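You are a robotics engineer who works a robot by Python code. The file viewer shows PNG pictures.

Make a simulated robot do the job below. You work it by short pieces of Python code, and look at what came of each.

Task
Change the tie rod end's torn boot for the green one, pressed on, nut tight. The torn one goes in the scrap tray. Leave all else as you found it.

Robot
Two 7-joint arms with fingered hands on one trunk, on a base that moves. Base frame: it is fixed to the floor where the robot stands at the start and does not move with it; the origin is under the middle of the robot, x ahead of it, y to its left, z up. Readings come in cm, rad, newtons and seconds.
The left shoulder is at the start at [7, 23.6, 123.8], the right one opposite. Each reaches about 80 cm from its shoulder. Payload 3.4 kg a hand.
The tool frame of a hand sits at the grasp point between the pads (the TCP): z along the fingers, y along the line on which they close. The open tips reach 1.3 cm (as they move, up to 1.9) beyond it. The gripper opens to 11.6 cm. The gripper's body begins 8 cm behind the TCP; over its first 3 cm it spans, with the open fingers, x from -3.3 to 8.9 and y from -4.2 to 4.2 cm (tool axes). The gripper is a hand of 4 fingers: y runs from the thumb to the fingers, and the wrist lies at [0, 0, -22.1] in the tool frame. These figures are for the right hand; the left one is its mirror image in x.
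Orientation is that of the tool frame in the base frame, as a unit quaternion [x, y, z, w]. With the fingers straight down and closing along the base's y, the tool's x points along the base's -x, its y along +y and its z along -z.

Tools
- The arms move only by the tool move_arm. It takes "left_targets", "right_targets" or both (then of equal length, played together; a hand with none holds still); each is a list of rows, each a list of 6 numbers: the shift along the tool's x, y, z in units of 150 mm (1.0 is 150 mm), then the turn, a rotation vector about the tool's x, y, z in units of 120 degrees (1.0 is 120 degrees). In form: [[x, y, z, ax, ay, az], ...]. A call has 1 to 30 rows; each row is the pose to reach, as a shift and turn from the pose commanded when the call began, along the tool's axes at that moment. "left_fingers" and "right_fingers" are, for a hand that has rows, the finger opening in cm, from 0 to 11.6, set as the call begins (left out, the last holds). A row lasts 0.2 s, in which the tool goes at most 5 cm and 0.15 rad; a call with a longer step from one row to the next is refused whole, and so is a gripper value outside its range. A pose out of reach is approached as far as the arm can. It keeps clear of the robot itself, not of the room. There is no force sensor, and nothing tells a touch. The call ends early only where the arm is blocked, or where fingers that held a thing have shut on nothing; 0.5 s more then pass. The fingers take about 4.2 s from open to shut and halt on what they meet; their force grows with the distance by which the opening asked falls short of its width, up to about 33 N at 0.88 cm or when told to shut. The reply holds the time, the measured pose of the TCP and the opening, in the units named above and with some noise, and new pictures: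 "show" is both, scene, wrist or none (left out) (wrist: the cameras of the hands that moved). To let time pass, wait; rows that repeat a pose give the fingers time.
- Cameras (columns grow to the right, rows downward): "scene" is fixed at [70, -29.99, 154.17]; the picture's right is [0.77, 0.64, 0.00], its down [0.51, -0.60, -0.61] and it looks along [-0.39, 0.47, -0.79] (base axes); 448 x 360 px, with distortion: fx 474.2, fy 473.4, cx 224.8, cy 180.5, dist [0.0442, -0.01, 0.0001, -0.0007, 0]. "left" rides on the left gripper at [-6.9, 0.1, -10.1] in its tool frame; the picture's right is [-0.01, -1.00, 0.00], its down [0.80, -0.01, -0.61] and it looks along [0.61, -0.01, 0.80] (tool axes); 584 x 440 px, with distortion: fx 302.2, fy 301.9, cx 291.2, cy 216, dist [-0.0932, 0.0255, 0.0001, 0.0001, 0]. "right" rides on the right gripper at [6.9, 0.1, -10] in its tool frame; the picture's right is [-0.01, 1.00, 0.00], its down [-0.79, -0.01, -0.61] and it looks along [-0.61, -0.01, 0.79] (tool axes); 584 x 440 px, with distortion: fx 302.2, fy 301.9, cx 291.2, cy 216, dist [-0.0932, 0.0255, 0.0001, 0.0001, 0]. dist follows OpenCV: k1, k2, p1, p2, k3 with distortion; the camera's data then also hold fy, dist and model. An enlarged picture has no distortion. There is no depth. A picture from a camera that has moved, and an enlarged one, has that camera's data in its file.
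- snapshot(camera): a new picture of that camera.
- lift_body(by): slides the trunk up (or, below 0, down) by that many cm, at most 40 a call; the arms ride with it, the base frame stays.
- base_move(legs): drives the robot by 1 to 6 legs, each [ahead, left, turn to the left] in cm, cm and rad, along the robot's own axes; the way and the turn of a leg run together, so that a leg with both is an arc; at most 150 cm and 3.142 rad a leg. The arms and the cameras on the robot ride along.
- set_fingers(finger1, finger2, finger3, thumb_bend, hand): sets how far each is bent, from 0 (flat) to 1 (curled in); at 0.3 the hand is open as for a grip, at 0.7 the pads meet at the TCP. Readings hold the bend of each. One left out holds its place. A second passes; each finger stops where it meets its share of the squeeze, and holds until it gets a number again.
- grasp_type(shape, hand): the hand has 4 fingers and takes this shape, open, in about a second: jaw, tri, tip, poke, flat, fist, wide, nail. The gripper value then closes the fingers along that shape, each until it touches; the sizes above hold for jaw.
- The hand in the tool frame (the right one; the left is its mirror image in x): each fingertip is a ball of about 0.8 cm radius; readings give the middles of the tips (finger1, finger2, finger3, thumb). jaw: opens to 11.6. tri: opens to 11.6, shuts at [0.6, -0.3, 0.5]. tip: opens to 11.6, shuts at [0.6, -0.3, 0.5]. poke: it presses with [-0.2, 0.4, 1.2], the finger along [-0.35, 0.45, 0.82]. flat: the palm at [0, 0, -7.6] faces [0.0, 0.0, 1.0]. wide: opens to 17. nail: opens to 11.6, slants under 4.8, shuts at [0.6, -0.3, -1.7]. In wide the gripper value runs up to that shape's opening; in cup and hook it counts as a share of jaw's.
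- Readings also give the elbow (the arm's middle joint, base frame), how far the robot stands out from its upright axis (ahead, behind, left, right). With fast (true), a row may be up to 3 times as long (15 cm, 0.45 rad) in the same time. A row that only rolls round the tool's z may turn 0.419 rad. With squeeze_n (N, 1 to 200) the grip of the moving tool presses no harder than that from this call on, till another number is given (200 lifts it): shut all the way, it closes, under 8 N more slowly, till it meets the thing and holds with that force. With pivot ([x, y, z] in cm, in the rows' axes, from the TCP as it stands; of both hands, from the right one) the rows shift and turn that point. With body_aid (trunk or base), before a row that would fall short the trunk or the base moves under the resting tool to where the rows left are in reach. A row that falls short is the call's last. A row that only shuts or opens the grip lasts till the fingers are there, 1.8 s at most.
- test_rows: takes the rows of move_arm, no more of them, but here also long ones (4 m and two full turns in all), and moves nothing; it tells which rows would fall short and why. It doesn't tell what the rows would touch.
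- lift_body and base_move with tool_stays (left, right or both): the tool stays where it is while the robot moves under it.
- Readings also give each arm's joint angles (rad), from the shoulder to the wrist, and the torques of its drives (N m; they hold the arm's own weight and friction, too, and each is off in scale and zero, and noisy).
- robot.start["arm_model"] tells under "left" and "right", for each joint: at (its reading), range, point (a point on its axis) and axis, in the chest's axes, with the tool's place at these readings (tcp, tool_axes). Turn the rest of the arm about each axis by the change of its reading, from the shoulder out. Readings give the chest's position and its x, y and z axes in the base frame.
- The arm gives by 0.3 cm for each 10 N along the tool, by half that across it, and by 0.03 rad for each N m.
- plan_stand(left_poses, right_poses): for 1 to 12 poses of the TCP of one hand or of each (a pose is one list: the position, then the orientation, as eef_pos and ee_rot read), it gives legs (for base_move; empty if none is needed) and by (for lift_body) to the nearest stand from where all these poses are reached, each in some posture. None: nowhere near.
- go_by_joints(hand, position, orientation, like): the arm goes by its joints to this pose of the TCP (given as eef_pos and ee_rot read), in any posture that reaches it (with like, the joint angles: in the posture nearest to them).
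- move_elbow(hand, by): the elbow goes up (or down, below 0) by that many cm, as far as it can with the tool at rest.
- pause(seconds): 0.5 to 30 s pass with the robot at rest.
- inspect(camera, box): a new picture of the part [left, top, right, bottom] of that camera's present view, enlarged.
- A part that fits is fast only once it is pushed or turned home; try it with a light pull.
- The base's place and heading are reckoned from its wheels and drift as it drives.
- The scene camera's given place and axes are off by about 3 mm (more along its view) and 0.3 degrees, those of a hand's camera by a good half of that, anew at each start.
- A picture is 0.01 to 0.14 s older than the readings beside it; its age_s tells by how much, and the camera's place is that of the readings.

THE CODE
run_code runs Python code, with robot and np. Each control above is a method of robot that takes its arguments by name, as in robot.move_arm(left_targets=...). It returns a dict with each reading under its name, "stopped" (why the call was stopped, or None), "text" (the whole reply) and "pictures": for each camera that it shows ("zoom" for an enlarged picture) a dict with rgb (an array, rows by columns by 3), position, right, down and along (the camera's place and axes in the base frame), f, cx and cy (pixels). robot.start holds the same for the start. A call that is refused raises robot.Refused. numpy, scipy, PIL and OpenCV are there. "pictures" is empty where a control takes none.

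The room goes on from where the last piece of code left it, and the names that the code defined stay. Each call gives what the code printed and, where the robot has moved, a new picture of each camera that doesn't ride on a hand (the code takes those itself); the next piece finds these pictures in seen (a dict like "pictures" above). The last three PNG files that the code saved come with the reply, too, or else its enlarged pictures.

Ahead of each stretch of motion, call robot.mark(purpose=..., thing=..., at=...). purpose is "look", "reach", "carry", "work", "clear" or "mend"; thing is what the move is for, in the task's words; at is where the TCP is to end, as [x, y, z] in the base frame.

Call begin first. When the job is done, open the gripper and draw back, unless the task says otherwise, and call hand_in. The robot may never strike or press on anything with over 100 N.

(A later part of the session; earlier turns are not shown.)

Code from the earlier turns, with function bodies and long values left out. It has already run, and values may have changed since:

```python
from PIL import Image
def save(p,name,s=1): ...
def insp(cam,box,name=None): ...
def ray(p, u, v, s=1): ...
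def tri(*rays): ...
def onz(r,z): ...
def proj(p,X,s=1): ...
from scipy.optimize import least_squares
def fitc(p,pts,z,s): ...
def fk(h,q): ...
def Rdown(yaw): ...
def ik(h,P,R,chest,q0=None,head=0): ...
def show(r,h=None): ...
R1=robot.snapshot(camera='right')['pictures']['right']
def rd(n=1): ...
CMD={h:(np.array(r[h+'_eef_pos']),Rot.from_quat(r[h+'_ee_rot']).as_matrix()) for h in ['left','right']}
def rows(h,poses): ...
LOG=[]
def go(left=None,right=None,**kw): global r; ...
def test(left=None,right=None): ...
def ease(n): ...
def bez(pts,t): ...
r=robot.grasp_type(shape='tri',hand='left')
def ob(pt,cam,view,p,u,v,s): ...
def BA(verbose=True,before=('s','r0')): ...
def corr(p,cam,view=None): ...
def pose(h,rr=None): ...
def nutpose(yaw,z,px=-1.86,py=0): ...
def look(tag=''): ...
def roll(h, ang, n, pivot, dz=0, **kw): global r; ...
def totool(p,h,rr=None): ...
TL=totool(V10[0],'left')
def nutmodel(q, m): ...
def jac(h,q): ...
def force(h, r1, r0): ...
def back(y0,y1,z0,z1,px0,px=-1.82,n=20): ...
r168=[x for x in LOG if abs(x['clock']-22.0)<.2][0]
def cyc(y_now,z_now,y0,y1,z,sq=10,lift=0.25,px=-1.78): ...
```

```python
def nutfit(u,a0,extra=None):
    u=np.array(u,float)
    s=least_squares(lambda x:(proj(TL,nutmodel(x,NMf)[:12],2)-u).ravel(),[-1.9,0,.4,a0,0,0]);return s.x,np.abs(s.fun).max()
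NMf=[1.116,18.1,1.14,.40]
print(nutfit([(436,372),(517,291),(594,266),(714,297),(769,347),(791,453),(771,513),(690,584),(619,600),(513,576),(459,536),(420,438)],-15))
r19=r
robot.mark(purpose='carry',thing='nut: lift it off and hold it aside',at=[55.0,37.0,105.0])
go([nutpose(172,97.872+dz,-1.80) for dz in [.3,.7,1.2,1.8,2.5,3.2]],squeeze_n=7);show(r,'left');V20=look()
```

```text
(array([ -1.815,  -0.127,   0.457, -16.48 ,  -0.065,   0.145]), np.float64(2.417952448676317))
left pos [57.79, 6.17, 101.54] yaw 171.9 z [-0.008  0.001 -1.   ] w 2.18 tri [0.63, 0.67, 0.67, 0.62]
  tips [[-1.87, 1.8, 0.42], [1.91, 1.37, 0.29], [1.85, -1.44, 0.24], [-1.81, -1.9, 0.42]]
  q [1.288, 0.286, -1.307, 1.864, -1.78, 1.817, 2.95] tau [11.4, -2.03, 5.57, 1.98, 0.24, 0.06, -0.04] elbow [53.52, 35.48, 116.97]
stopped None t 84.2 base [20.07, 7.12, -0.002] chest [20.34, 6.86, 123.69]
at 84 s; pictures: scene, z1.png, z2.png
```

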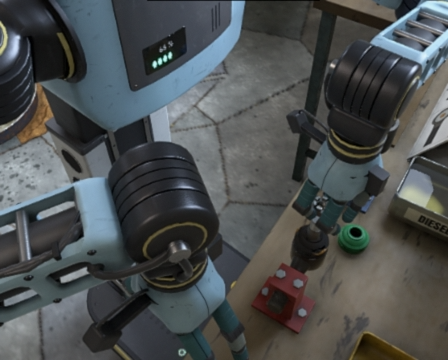

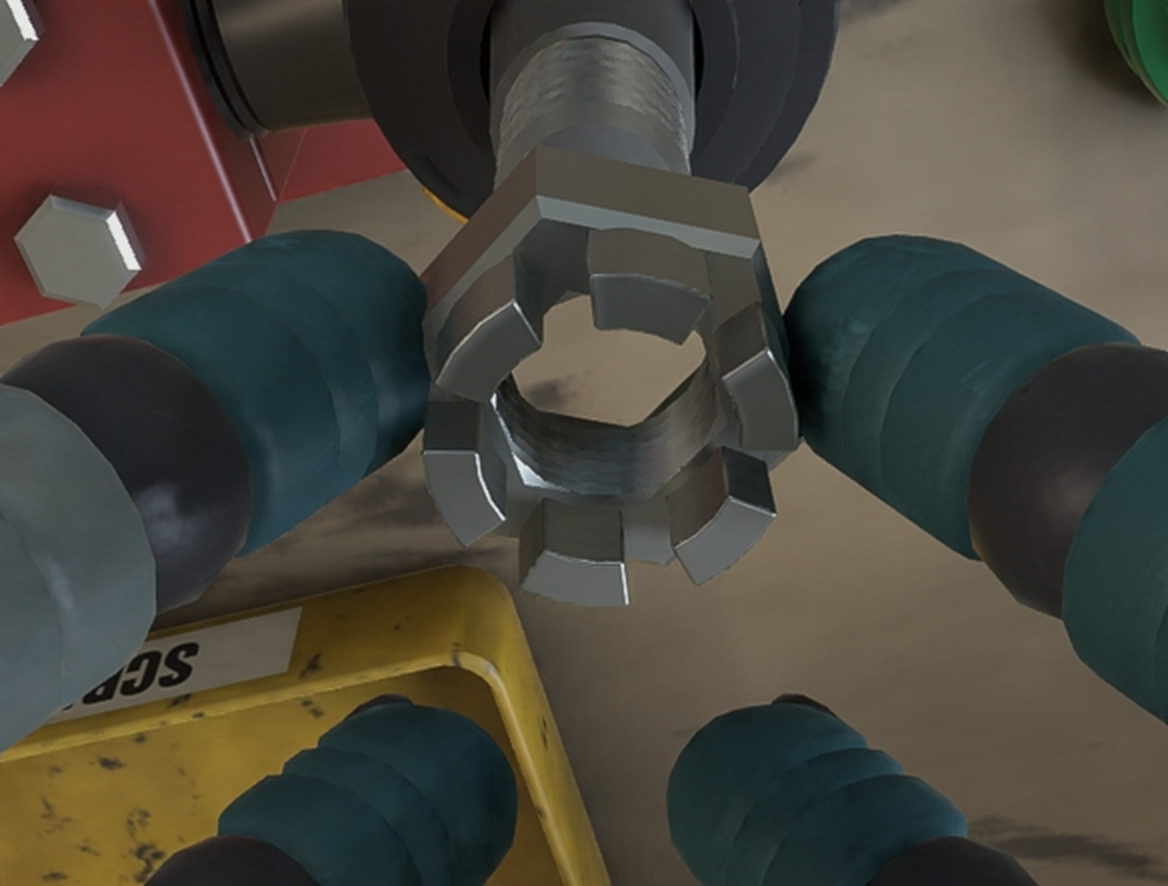

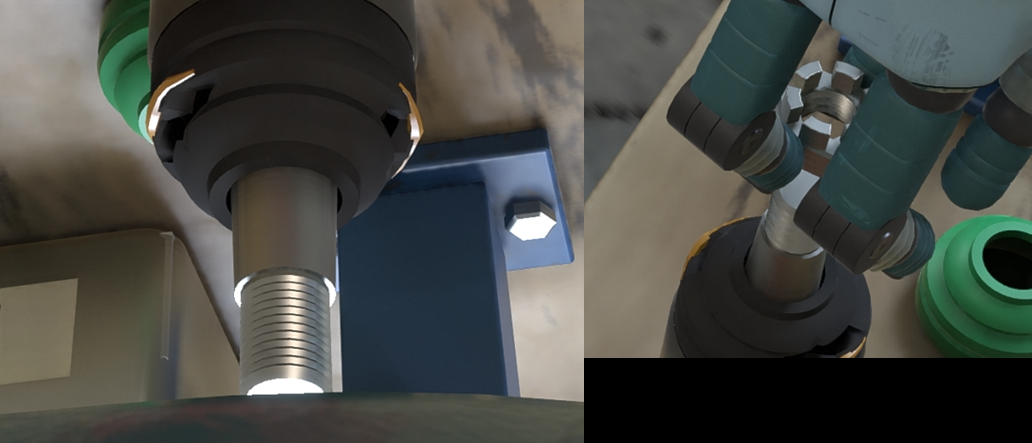

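```python
u20=[(437,383),(513,300),(590,273),(711,298),(768,348),(795,451),(776,513),(698,586),(628,604),(521,587),(466,547),(423,451)]
print(nutfit(u20,-15))
print([x['right_eef_pos'] for x in LOG[-6:]],CMD['right'][0],LOG[-1]['right_ee_rot'])
pl=CMD['left'][0].copy();pr=CMD['right'][0].copy()
LP=lambda t:(bez([pl,(63,18,104),(58,38,104)],t),Rdown(172))
RP=lambda t:(bez([pr,(55.5,-3,104),(56.05,6.24,103.5),(56.05,6.24,101)],t),Rdown(85-t*25))
go([LP(0.4*t) for t in ease(6)],[RP(0.15*t) for t in ease(6)]);show(r)
A21=insp('left',[190,95,390,245]);save(A21,'z1.png',2)
```

```text
(array([ -1.78 ,  -0.131,   0.44 , -18.528,  -0.741,   0.475]), np.float64(1.7626482571807855))
[[53.81, -18.0, 104.14], [53.82, -18.01, 104.12], [53.8, -18.0, 104.14], [53.8, -17.97, 104.15], [53.81, -18.01, 104.13], [53.8, -18.0, 104.13]] [ 54. -18. 104.] [-0.678, 0.735, 0.001, 0.0]
left pos [60.37, 16.9, 103.1] yaw 172.1 z [ 0. -0. -1.] w 2.24 tri [0.63, 0.67, 0.66, 0.62]
  tips [[-1.87, 1.8, 0.42], [1.91, 1.37, 0.29], [1.85, -1.44, 0.24], [-1.81, -1.9, 0.42]]
  q [1.349, 0.661, -1.286, 2.014, -1.67, 1.777, 2.751] tau [11.01, -0.67, 4.99, 1.52, 0.13, 0.1, -0.07] elbow [49.77, 45.16, 119.38]
right pos [54.64, -11.65, 104.06] yaw 81.6 z [-0.004 -0.001 -1.   ] w 11.61 jaw [0.3, 0.3, 0.3, 0.3]
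  tips [[1.91, 6.64, 0.56], [-1.95, 6.57, 0.49], [-1.85, -6.55, 0.49], [1.85, -6.55, 0.49]]
  q [1.223, 1.03, -1.114, 2.337, 1.55, -1.808, -1.733] tau [8.66, 1.92, 4.85, 1.38, -0.2, -0.13, -0.1] elbow [42.67, -38.98, 119.5]
stopped None t 86.1 base [20.07, 7.12, -0.002] chest [20.18, 7.01, 123.75]
at 86 s; pictures: scene, z1.png
```

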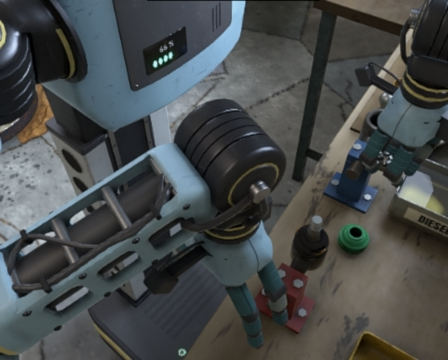

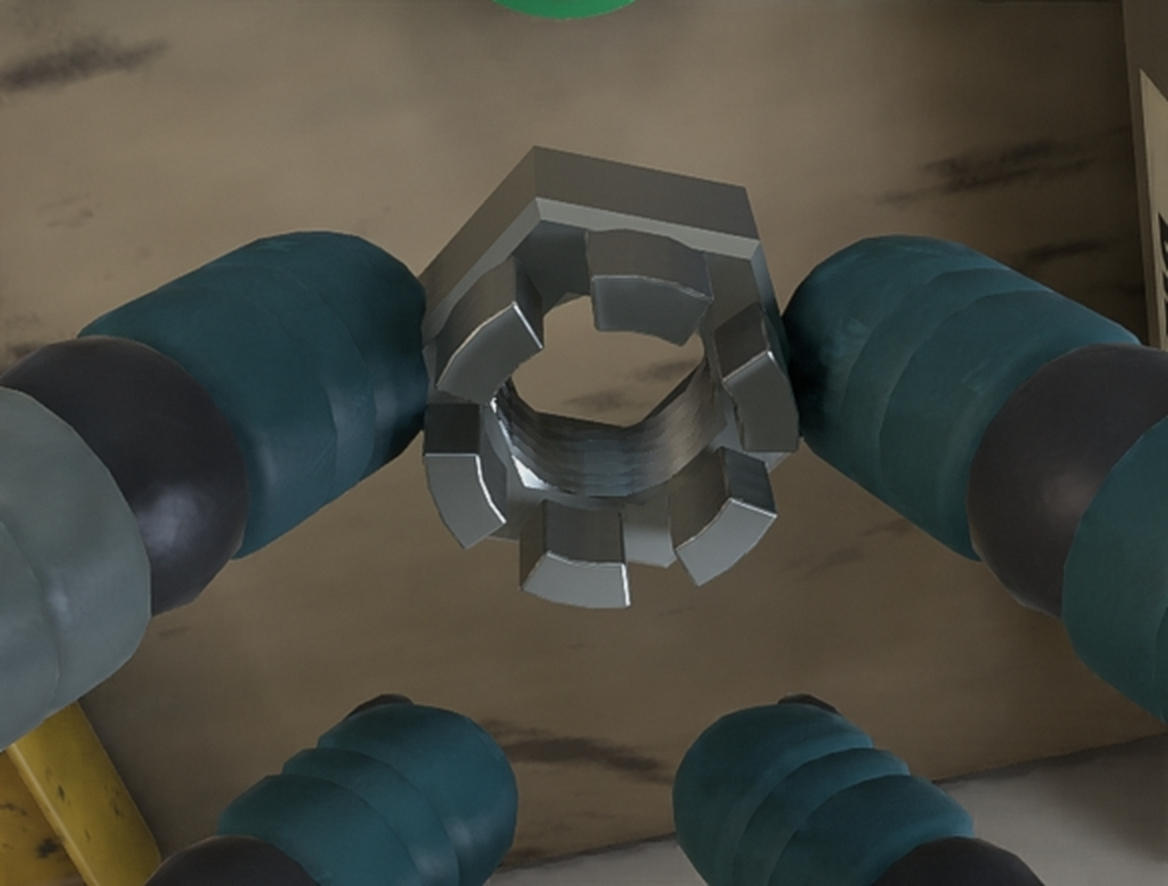

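```python
robot.mark(purpose='reach',thing='torn boot',at=[56.05,6.24,92.5])
ts=ease(12)
Lp=[LP(0.4+0.6*min(1,t*1.15)) for t in ts];Rp=[RP(0.15+0.85*t) for t in ts]
print(test(Lp,Rp))
go(Lp,Rp,right_fingers=6.5);show(r)
A22=insp('left',[190,95,390,245]);save(A22,'z1.png',2)
R3=robot.snapshot(camera='right')['pictures']['right'];save(R3,'r.png',1.5)
B22=insp('right',[200,50,380,200]);save(B22,'z2.png',2);r22=r
```

```text
every row is in reach
left fingertips at the last pose, as now bent (base frame): [[55.9, 36.5, 103.5], [59.7, 36.4, 103.6], [60.1, 39.2, 103.6], [56.5, 40.2, 103.4]]
right fingertips at the last pose, as now bent (base frame): [[49.3, 7.9, 100.6], [51.2, 11.1, 100.6], [62.6, 4.6, 100.6], [60.7, 1.3, 100.6]]
left pos [58.06, 38.08, 103.98] yaw 172.0 z [ 0. -0. -1.] w 2.21 tri [0.63, 0.67, 0.66, 0.62]
  tips [[-1.87, 1.8, 0.42], [1.91, 1.37, 0.29], [1.85, -1.44, 0.24], [-1.77, -1.87, 0.34]]
  q [1.253, 1.398, -1.147, 2.189, -1.553, 1.693, 2.213] tau [6.48, 1.78, 5.08, 1.13, 0.15, -0.01, -0.07] elbow [34.32, 56.87, 122.64]
right pos [56.09, 6.26, 101.12] yaw 60.0 z [ 0.002  0.001 -1.   ] w 6.55 jaw [0.48, 0.48, 0.48, 0.48]
  tips [[1.87, 4.04, 0.52], [-1.9, 3.97, 0.51], [-1.87, -4.04, 0.46], [1.86, -3.98, 0.51]]
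  q [1.368, 0.367, -1.401, 1.972, 1.428, -1.731, -1.044] tau [11.93, -0.06, 5.3, 2.22, -0.21, -0.19, -0.02] elbow [53.19, -23.95, 118.7]
stopped None t 89.7 base [20.07, 7.12, -0.002] chest [20.11, 7.05, 123.88]
at 90 s; pictures: scene, z1.png, r.png, z2.png
```

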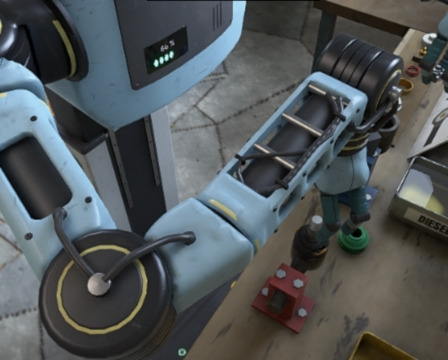

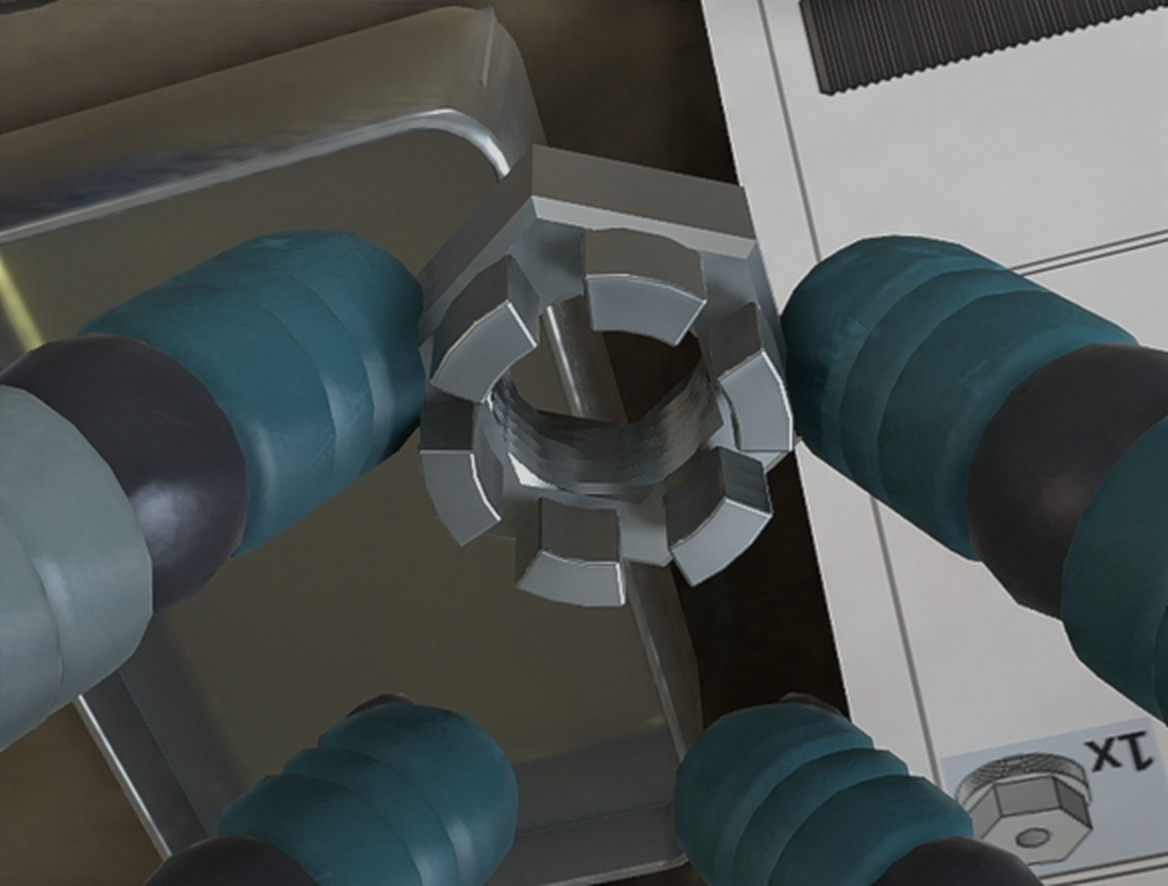

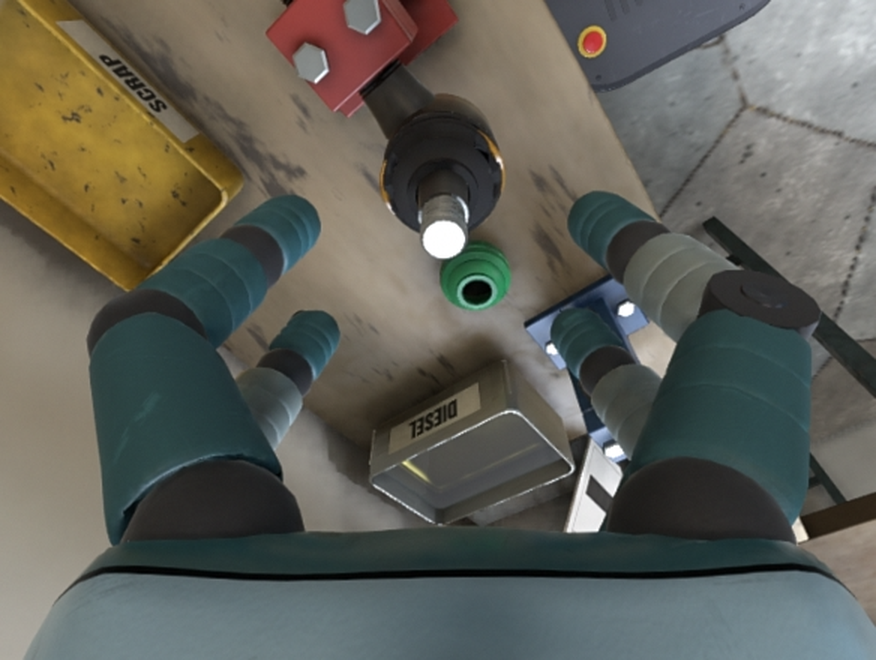

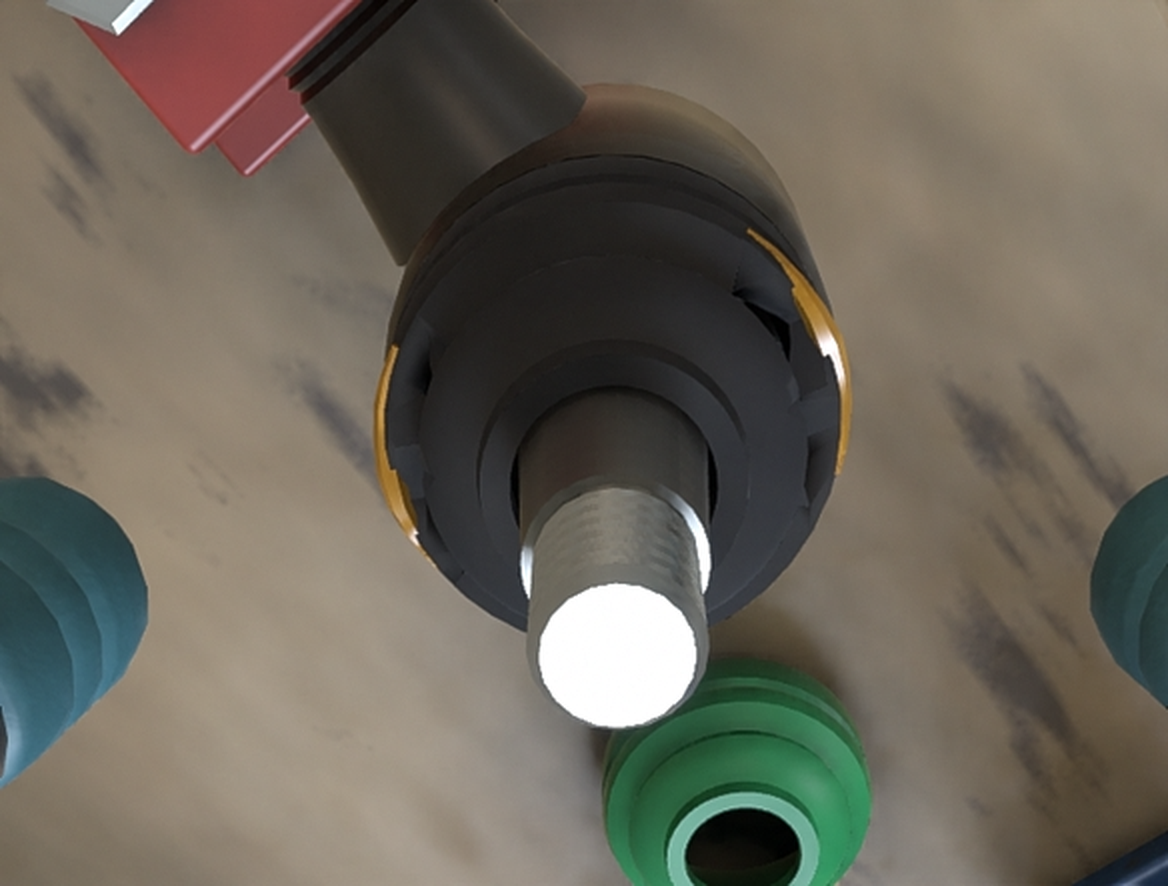

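```python
ob('stud','right','r3',B22,617,655,2);ob('green','right','r3',R3,477,291.5,1.5)
PT,CC,VV,DD=BA(False);print(PT['stud'],PT['green'],VV['r3'],CC['right'])
TR=totool(B22,'right');print(TR['position'],TR['along'])
print(onz(ray(corr(B22,'right'),617,655,2),98.0))
go(right=[(np.array([56.02,6.24,101-8.5*t]),Rdown(60)) for t in ease(7)]);show(r,'right');r23=r
B23=insp('right',[160,100,430,310]);save(B23,'z1.png',2)
Z=insp('scene',[275,195,355,275]);save(Z,'z2.png',2)
```

```text
[56.04   6.242 97.991] [59.266 16.727 84.913] [ 0.007 -0.015 -0.006 -0.    -0.    -0.   ] [-0.209  0.214 -0.186 -0.001 -0.001  0.002]
[  6.856  -0.098 -10.38 ] [-0.608 -0.006  0.794]
[56.031  6.261 98.   ]
right pos [55.98, 6.11, 92.56] yaw 60.1 z [ 0.001 -0.002 -1.   ] w 6.55 jaw [0.48, 0.48, 0.48, 0.48]
  tips [[1.87, 4.04, 0.52], [-1.9, 3.97, 0.51], [-1.87, -4.04, 0.46], [1.86, -3.98, 0.51]]
  q [1.236, 0.38, -1.541, 1.927, 1.244, -1.59, -1.084] tau [11.13, -0.22, 5.25, 2.64, -0.24, -0.19, -0.02] elbow [51.98, -24.05, 115.07]
stopped None t 91.7 base [20.07, 7.12, -0.002] chest [20.1, 7.06, 123.88]
at 92 s; pictures: scene, z1.png, z2.png
```

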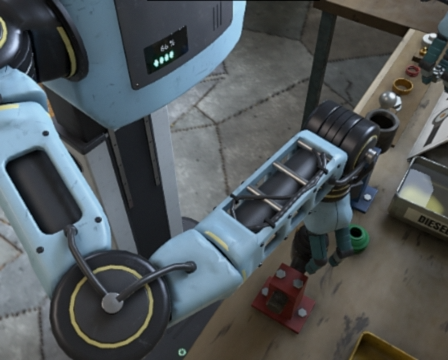

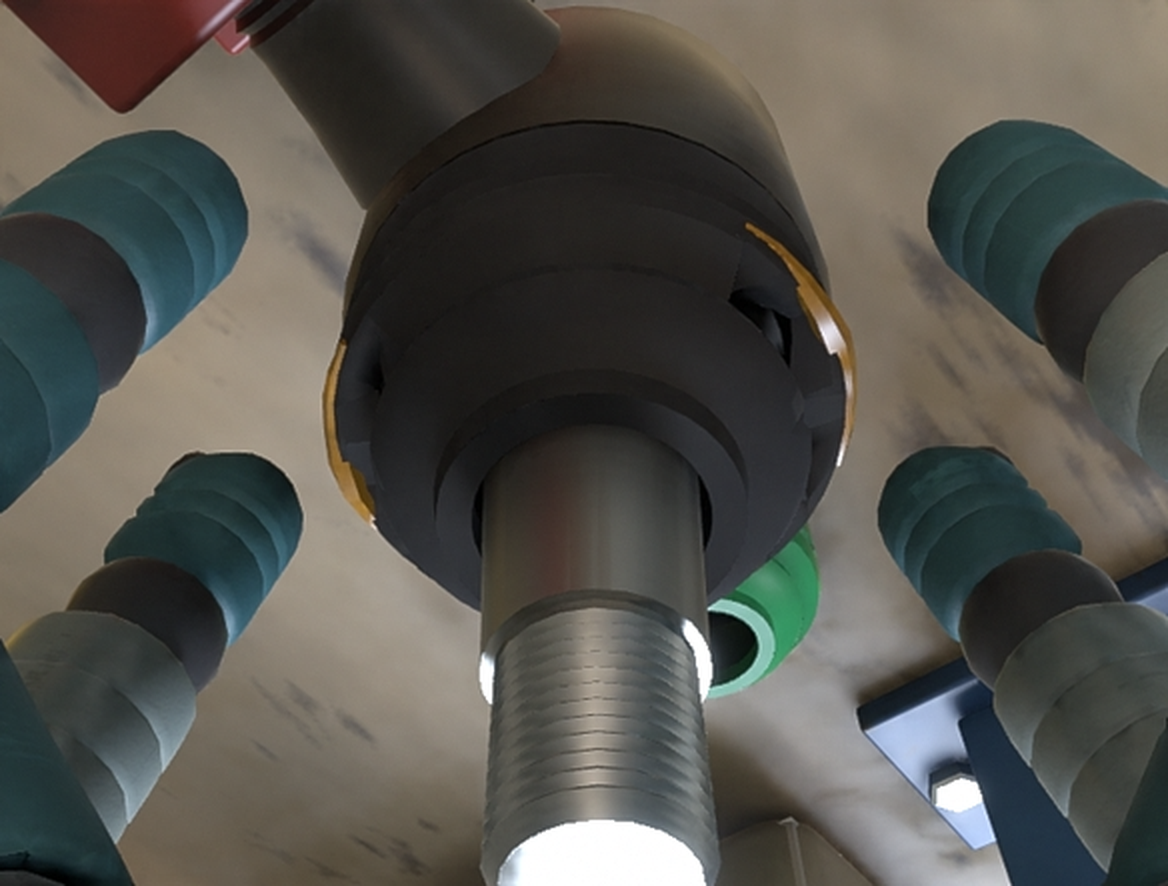

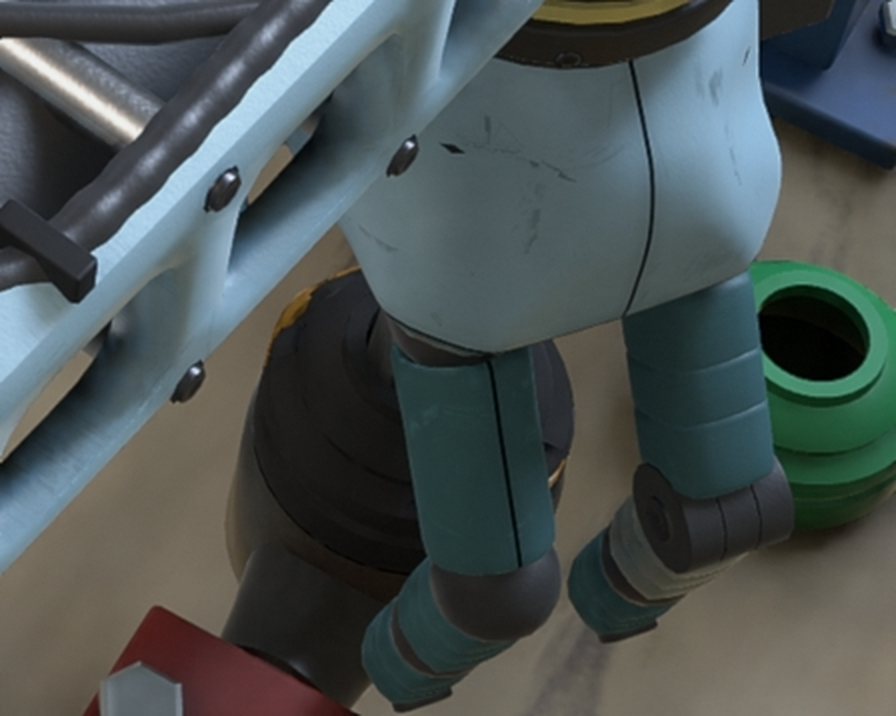

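```python
robot.mark(purpose='work',thing='torn boot: pull it off',at=[56.05,6.3,101.0])
go(right=[(np.array([56.05,6.32,92.5]),Rdown(60))]*2,right_fingers=2.5);show(r,'right');print(force('right',r,r23))
B24=insp('right',[160,100,430,310]);save(B24,'z1.png',2)
```

```text
right pos [55.9, 6.22, 92.37] yaw 60.2 z [-0.001 -0.003 -1.   ] w 3.47 jaw [0.6, 0.59, 0.59, 0.59]
  tips [[1.9, 2.32, 0.38], [-1.88, 2.43, 0.43], [-1.86, -2.45, 0.41], [1.96, -2.15, 0.32]]
  q [1.234, 0.38, -1.541, 1.923, 1.243, -1.587, -1.086] tau [13.17, -1.62, 7.55, 2.83, -0.36, 0.03, 0.0] elbow [51.98, -24.05, 115.07]
stopped None t 93.4 base [20.07, 7.12, -0.002] chest [20.14, 7.01, 123.87]
[0.679 1.102 6.262]
at 93 s; pictures: scene, z1.png
```

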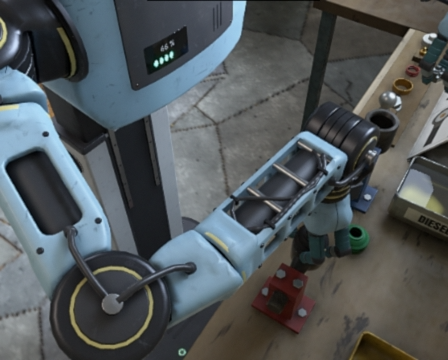

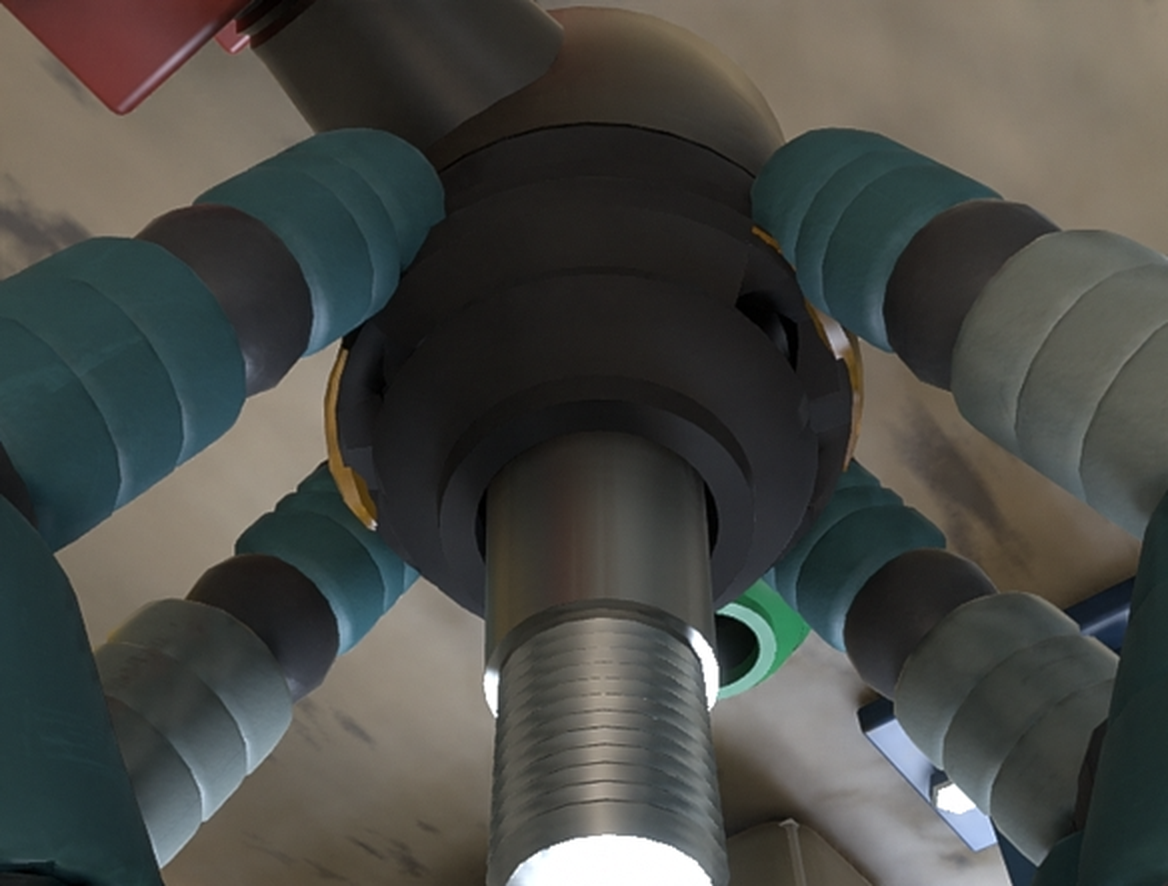

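```python
go(right=[(np.array([56.04,6.30,92.5+dz]),Rdown(60)) for dz in [.2,.45,.7,1.0,1.3,1.7]]);show(r,'right');print(force('right',r,r23))
B25=insp('right',[160,100,430,310]);save(B25,'z1.png',2)
Z=insp('scene',[275,195,355,275]);save(Z,'z2.png',2)
```

```text
right pos [55.94, 6.15, 94.22] yaw 60.1 z [ 0.  0. -1.] w 3.43 jaw [0.6, 0.59, 0.59, 0.59]
  tips [[1.87, 2.17, 0.42], [-1.88, 2.43, 0.43], [-1.86, -2.45, 0.41], [1.96, -2.15, 0.32]]
  q [1.257, 0.375, -1.513, 1.943, 1.276, -1.621, -1.07] tau [11.63, -2.07, 6.07, 3.02, 0.24, -0.04, -0.07] elbow [51.94, -24.33, 115.77]
stopped None t 95.2 base [20.07, 7.12, -0.002] chest [20.16, 7.01, 123.88]
[-1.948  0.876  3.166]
at 95 s; pictures: scene, z1.png, z2.png
```

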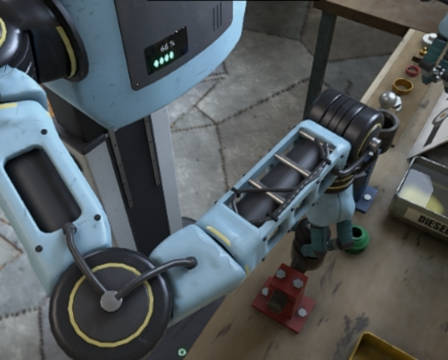

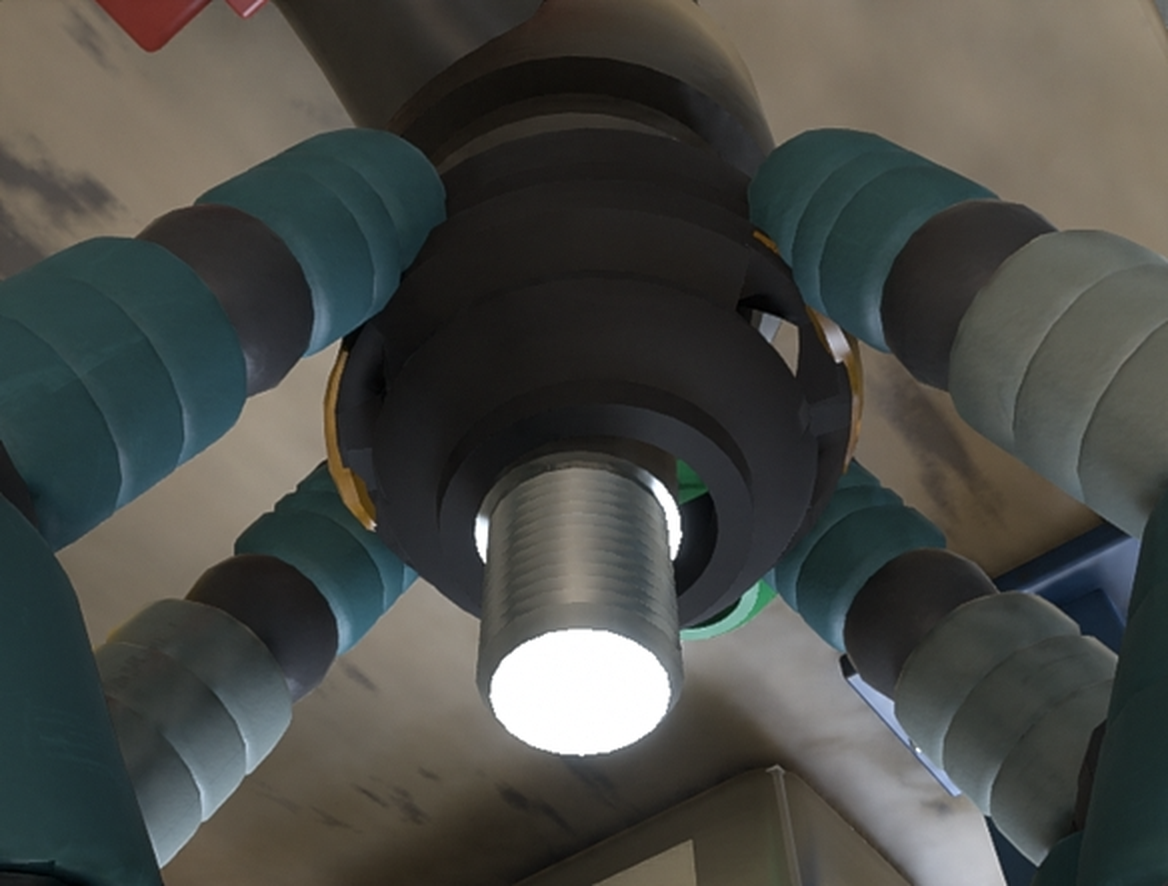

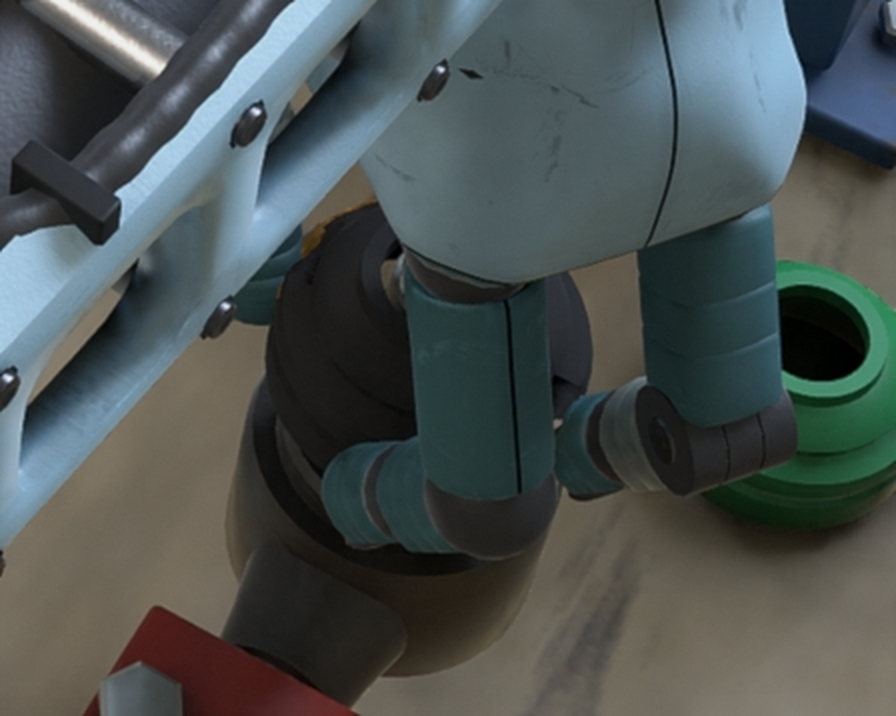

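```python
c=corr(R1,'right','r1')
print([onz(ray(c,u,v,1.5),85.5) for u,v in [(376,275),(570,250),(566,360),(402,376)]])
def path(wps,yaws,step=3.5,n=None):
    # smooth path through bezier pieces; wps: list of control point lists
    P=[];
    for w in wps: P+=[bez(w,t) for t in np.linspace(0,1,60)]
    P=np.array(P);s=np.r_[0,np.cumsum(np.linalg.norm(np.diff(P,axis=0),axis=1))]
    n=n or int(np.ceil(s[-1]/step*1.25));ts=ease(n)
    return [(np.array([np.interp(t*s[-1],s,P[:,k]) for k in range(3)]),Rdown(np.interp(t,*yaws))) for t in ts]
a=(56.13,6.26)
Rp=[(np.array([*a,z]),Rdown(60)) for z in [95,96.3,97.9,99.7]]
rest=path([[(*a,99.7),(*a,104),(75,-4.4,102),(75,-4.4,86.5)]],([0,.08,.95,1],[60,60,8,8]),n=12)
Rp+=rest
for p,_ in Rp:print(p)
print(test(right=Rp))
robot.mark(purpose='carry',thing='torn boot to the scrap tray',at=[75,-4.4,83.6])
go(right=Rp);show(r,'right');r26=r
R4=robot.snapshot(camera='right')['pictures']['right'];save(R4,'r.png',1.5)
A=insp('left',[190,95,390,245]);save(A,'z1.png',1)
L4=robot.snapshot(camera='left')['pictures']['left'];save(L4,'l.png',1.5)
```

```text
[array([ 70.768, -12.896,  85.5  ]), array([68.636,  2.681, 85.5  ]), array([80.357,  4.215, 85.5  ]), array([ 82.205, -11.459,  85.5  ])]
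[56.13  6.26 95.  ]
[56.13  6.26 96.3 ]
[56.13  6.26 97.9 ]
[56.13  6.26 99.7 ]
[ 56.868   5.843 100.955]
[ 58.624   4.851 101.571]
[ 60.84    3.599 101.646]
[ 63.315   2.201 101.251]
[ 65.892   0.746 100.388]
[68.41  -0.677 99.044]
[70.691 -1.966 97.228]
[72.551 -3.016 95.009]
[73.859 -3.755 92.569]
[74.612 -4.181 90.174]
[74.931 -4.361 88.085]
[75.  -4.4 86.5]
every row is in reach
right fingertips at the last pose, as now bent (base frame): [[72.7, -2.5, 86.2], [76.4, -1.8, 86.2], [77.1, -6.6, 86.2], [73.3, -6.8, 86.3]]
right pos [74.78, -4.39, 86.5] yaw 8.4 z [-0.002  0.004 -1.   ] w 3.43 jaw [0.6, 0.59, 0.59, 0.59]
  tips [[1.87, 2.17, 0.42], [-1.88, 2.43, 0.43], [-1.86, -2.45, 0.41], [1.96, -2.15, 0.32]]
  q [1.189, 0.37, -1.438, 1.169, 1.248, -1.419, -0.922] tau [15.11, -0.34, 4.91, 2.43, -0.18, -0.17, -0.04] elbow [51.41, -23.98, 114.42]
stopped None t 100.0 base [20.07, 7.12, -0.002] chest [20.15, 7.03, 123.84]
at 100 s; pictures: scene, r.png, z1.png, l.png
```

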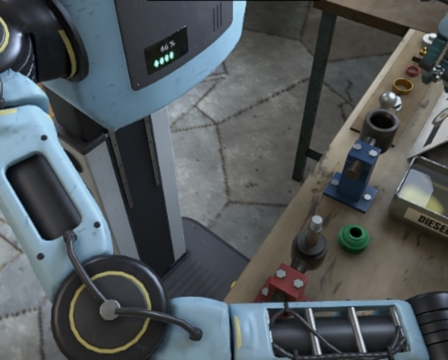

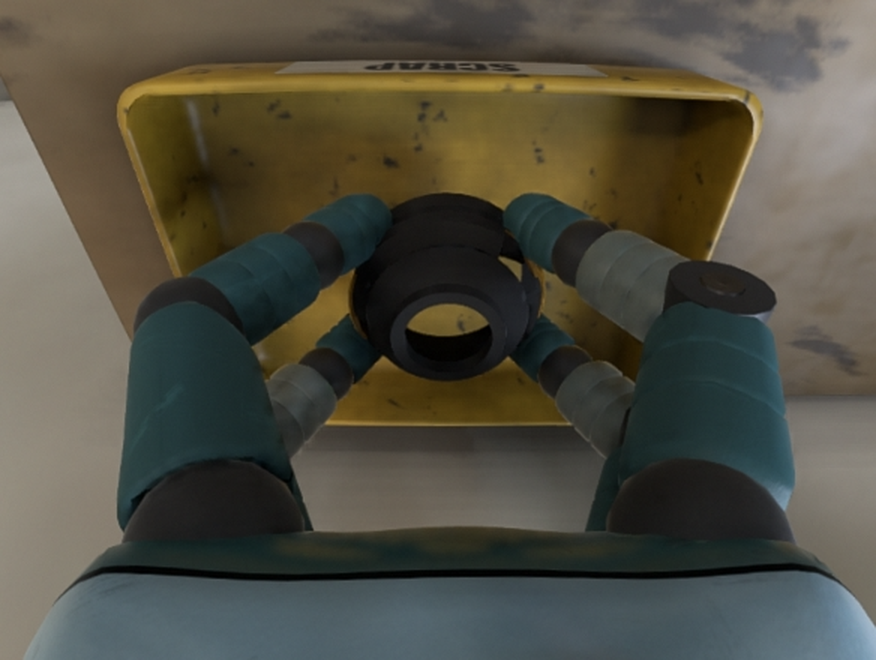

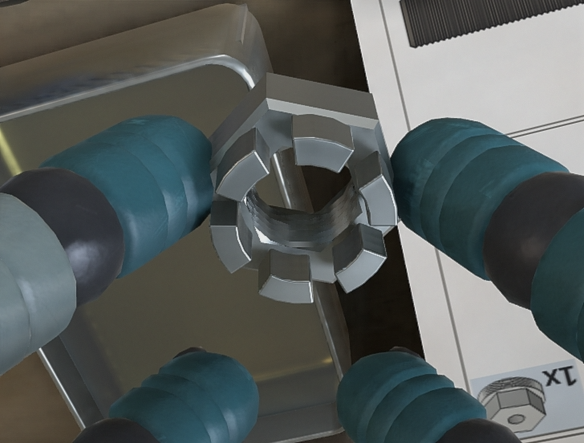

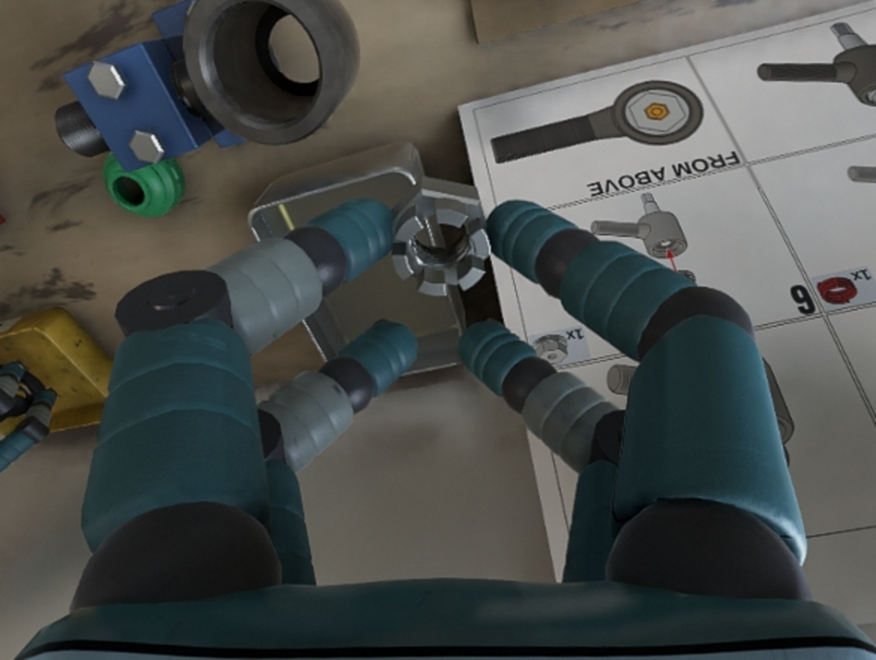

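```python
Z27=insp('scene',[280,208,345,272]); save(Z27,'z2.png',2.5)
go(right=[(np.array([75,-4.4,z]),Rdown(8)) for z in [85.4,84.4,83.9,83.7]]);print(r['right_eef_pos'],force('right',r,r26))
robot.mark(purpose='clear',thing='torn boot',at=[75,-4.4,88])
go(right=[CMD['right']],right_fingers=6.2);print(r['right_width'])
G=np.array([59.3,16.75])
Rp=path([[(75,-4.4,83.7),(75,-4.4,87)],[(75,-4.4,87),(75,-4.4,95),(71,16.75,95),(*G,93.5),(*G,90)]],([0,.15,.9,1],[8,8,20,20]),n=15)
for p,_ in Rp:print(p)
print(test(right=Rp))
robot.mark(purpose='reach',thing='green boot',at=[59.3,16.75,83.45])
go(right=Rp);show(r,'right');r28=r
R5=robot.snapshot(camera='right')['pictures']['right'];save(R5,'r.png',1.5)
B28=insp('right',[215,45,375,185]);save(B28,'z1.png',2)
```

```text
[74.73, -4.41, 83.91] [-0.176 -0.048  0.105]
6.12
[75.    -4.4   85.095]
[75.    -4.4   86.895]
[74.887 -3.875 88.943]
[74.47  -2.256 90.674]
[73.778 -0.038 91.92 ]
[72.842  2.451 92.788]
[71.678  5.035 93.363]
[70.292  7.587 93.696]
[68.698  9.997 93.811]
[66.927 12.16  93.723]
[65.034 13.979 93.434]
[63.11  15.363 92.938]
[61.307 16.261 92.218]
[59.878 16.68  91.228]
[59.3  16.75 90.  ]
every row is in reach
right fingertips at the last pose, as now bent (base frame): [[56.1, 19.7, 89.7], [59.6, 21.0, 89.7], [62.3, 13.7, 89.7], [58.8, 12.4, 89.7]]
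right pos [59.23, 16.8, 90.23] yaw 19.9 z [-0.002 -0.002 -1.   ] w 6.1 jaw [0.49, 0.48, 0.48, 0.48]
  tips [[1.91, 3.93, 0.42], [-1.99, 3.91, 0.35], [-1.89, -3.89, 0.48], [1.79, -3.92, 0.44]]
  q [1.199, -0.028, -1.538, 1.417, 1.196, -1.557, -0.48] tau [11.87, -2.64, 5.18, 3.1, 0.2, -0.09, -0.03] elbow [52.6, -13.09, 113.98]
stopped None t 106.7 base [20.07, 7.12, -0.002] chest [20.13, 7.1, 123.87]
at 107 s; pictures: scene, z2.png, r.png, z1.png
```

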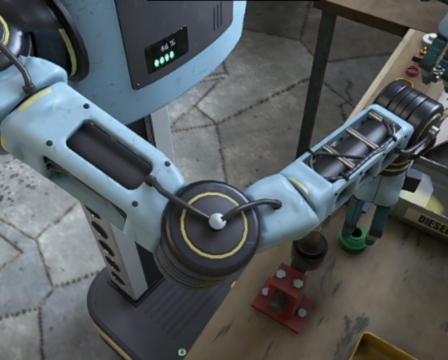

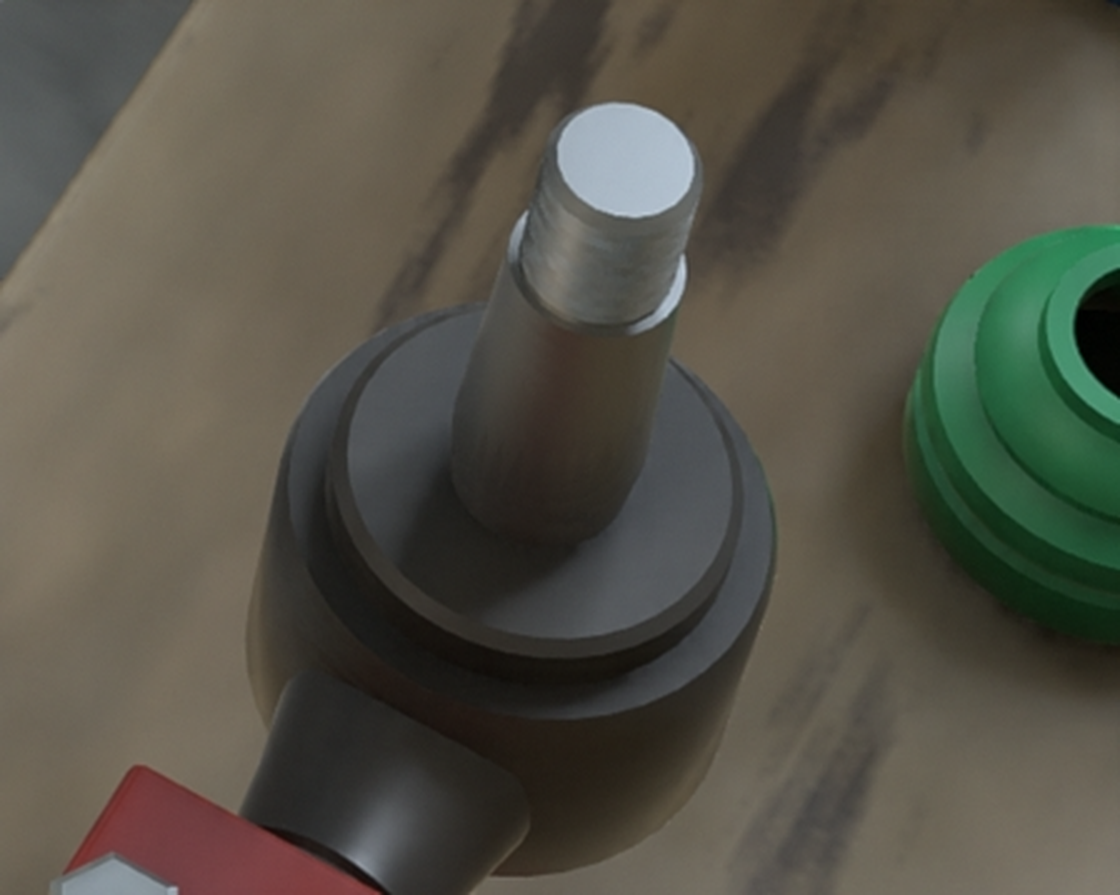

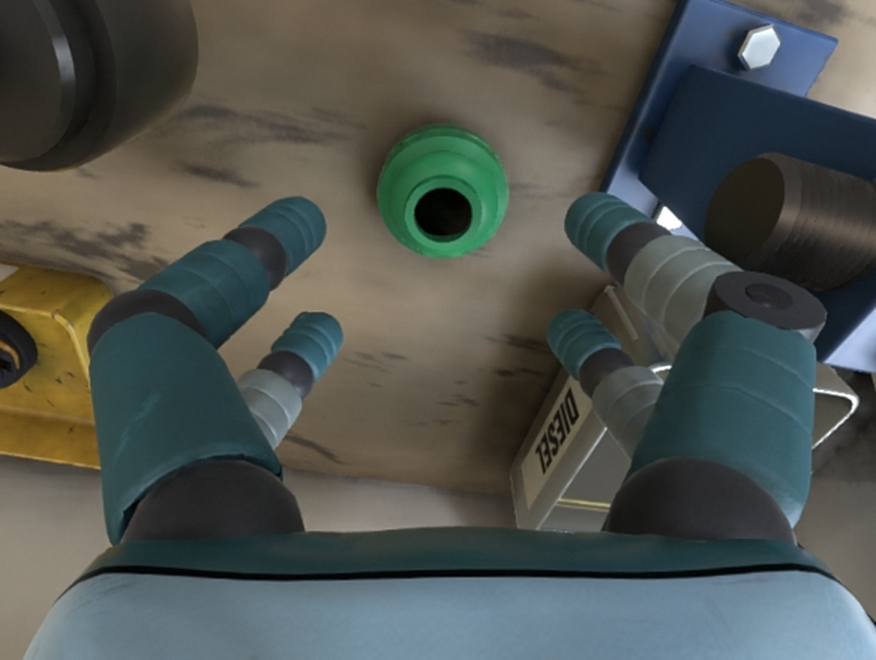

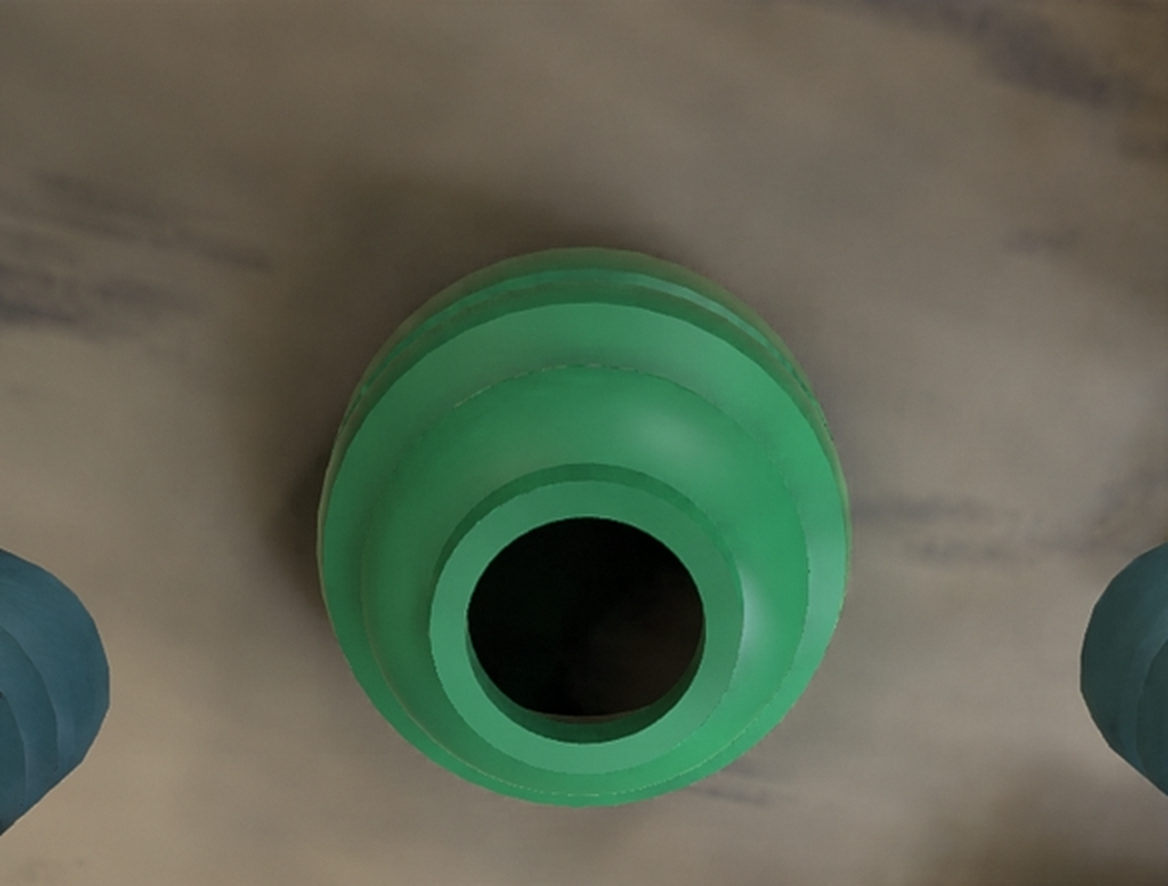

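```python
c=corr(B28,'right')
hole=[(467,625),(500,552),(586,517),(672,552),(706,625),(672,708),(586,743),(500,708)]
print(fitc(c,hole,84.91,2),fitc(c,[(590,247),(480,270),(400,328),(700,275),(780,345),(350,405),(818,410)],82.0,2))
go(right=[(np.array([59.33,16.72,90-6.6*t]),Rdown(20)) for t in ease(6)]);print(r['right_eef_pos'],force('right',r,r28));r29=r
B29=insp('right',[160,100,430,310]);save(B29,'z2.png',1)
go(right=[CMD['right']],right_fingers=2.5);show(r,'right');print(force('right',r,r29))
B30=insp('right',[160,100,430,310]);save(B30,'z1.png',2)
```

```text
(array([59.266, 16.69 ,  1.081]), np.float64(0.007248446058809366)) (array([59.227, 16.662,  2.552]), np.float64(0.014939808908395857))
[59.28, 16.67, 83.47] [ 1.364 -0.33  -0.724]
right pos [59.31, 16.66, 83.47] yaw 19.9 z [-0.001 -0.004 -1.   ] w 3.47 jaw [0.6, 0.59, 0.6, 0.58]
  tips [[1.89, 2.35, 0.42], [-1.87, 2.38, 0.39], [-1.92, -2.32, 0.41], [2.0, -2.14, 0.25]]
  q [1.096, -0.058, -1.614, 1.288, 1.114, -1.433, -0.534] tau [12.12, -3.51, 4.84, 2.84, -0.21, -0.18, -0.03] elbow [50.95, -12.16, 111.47]
stopped None t 110.0 base [20.07, 7.12, -0.002] chest [20.24, 7.16, 123.81]
[-0.177  0.056  0.312]
at 110 s; pictures: scene, z2.png, z1.png
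```

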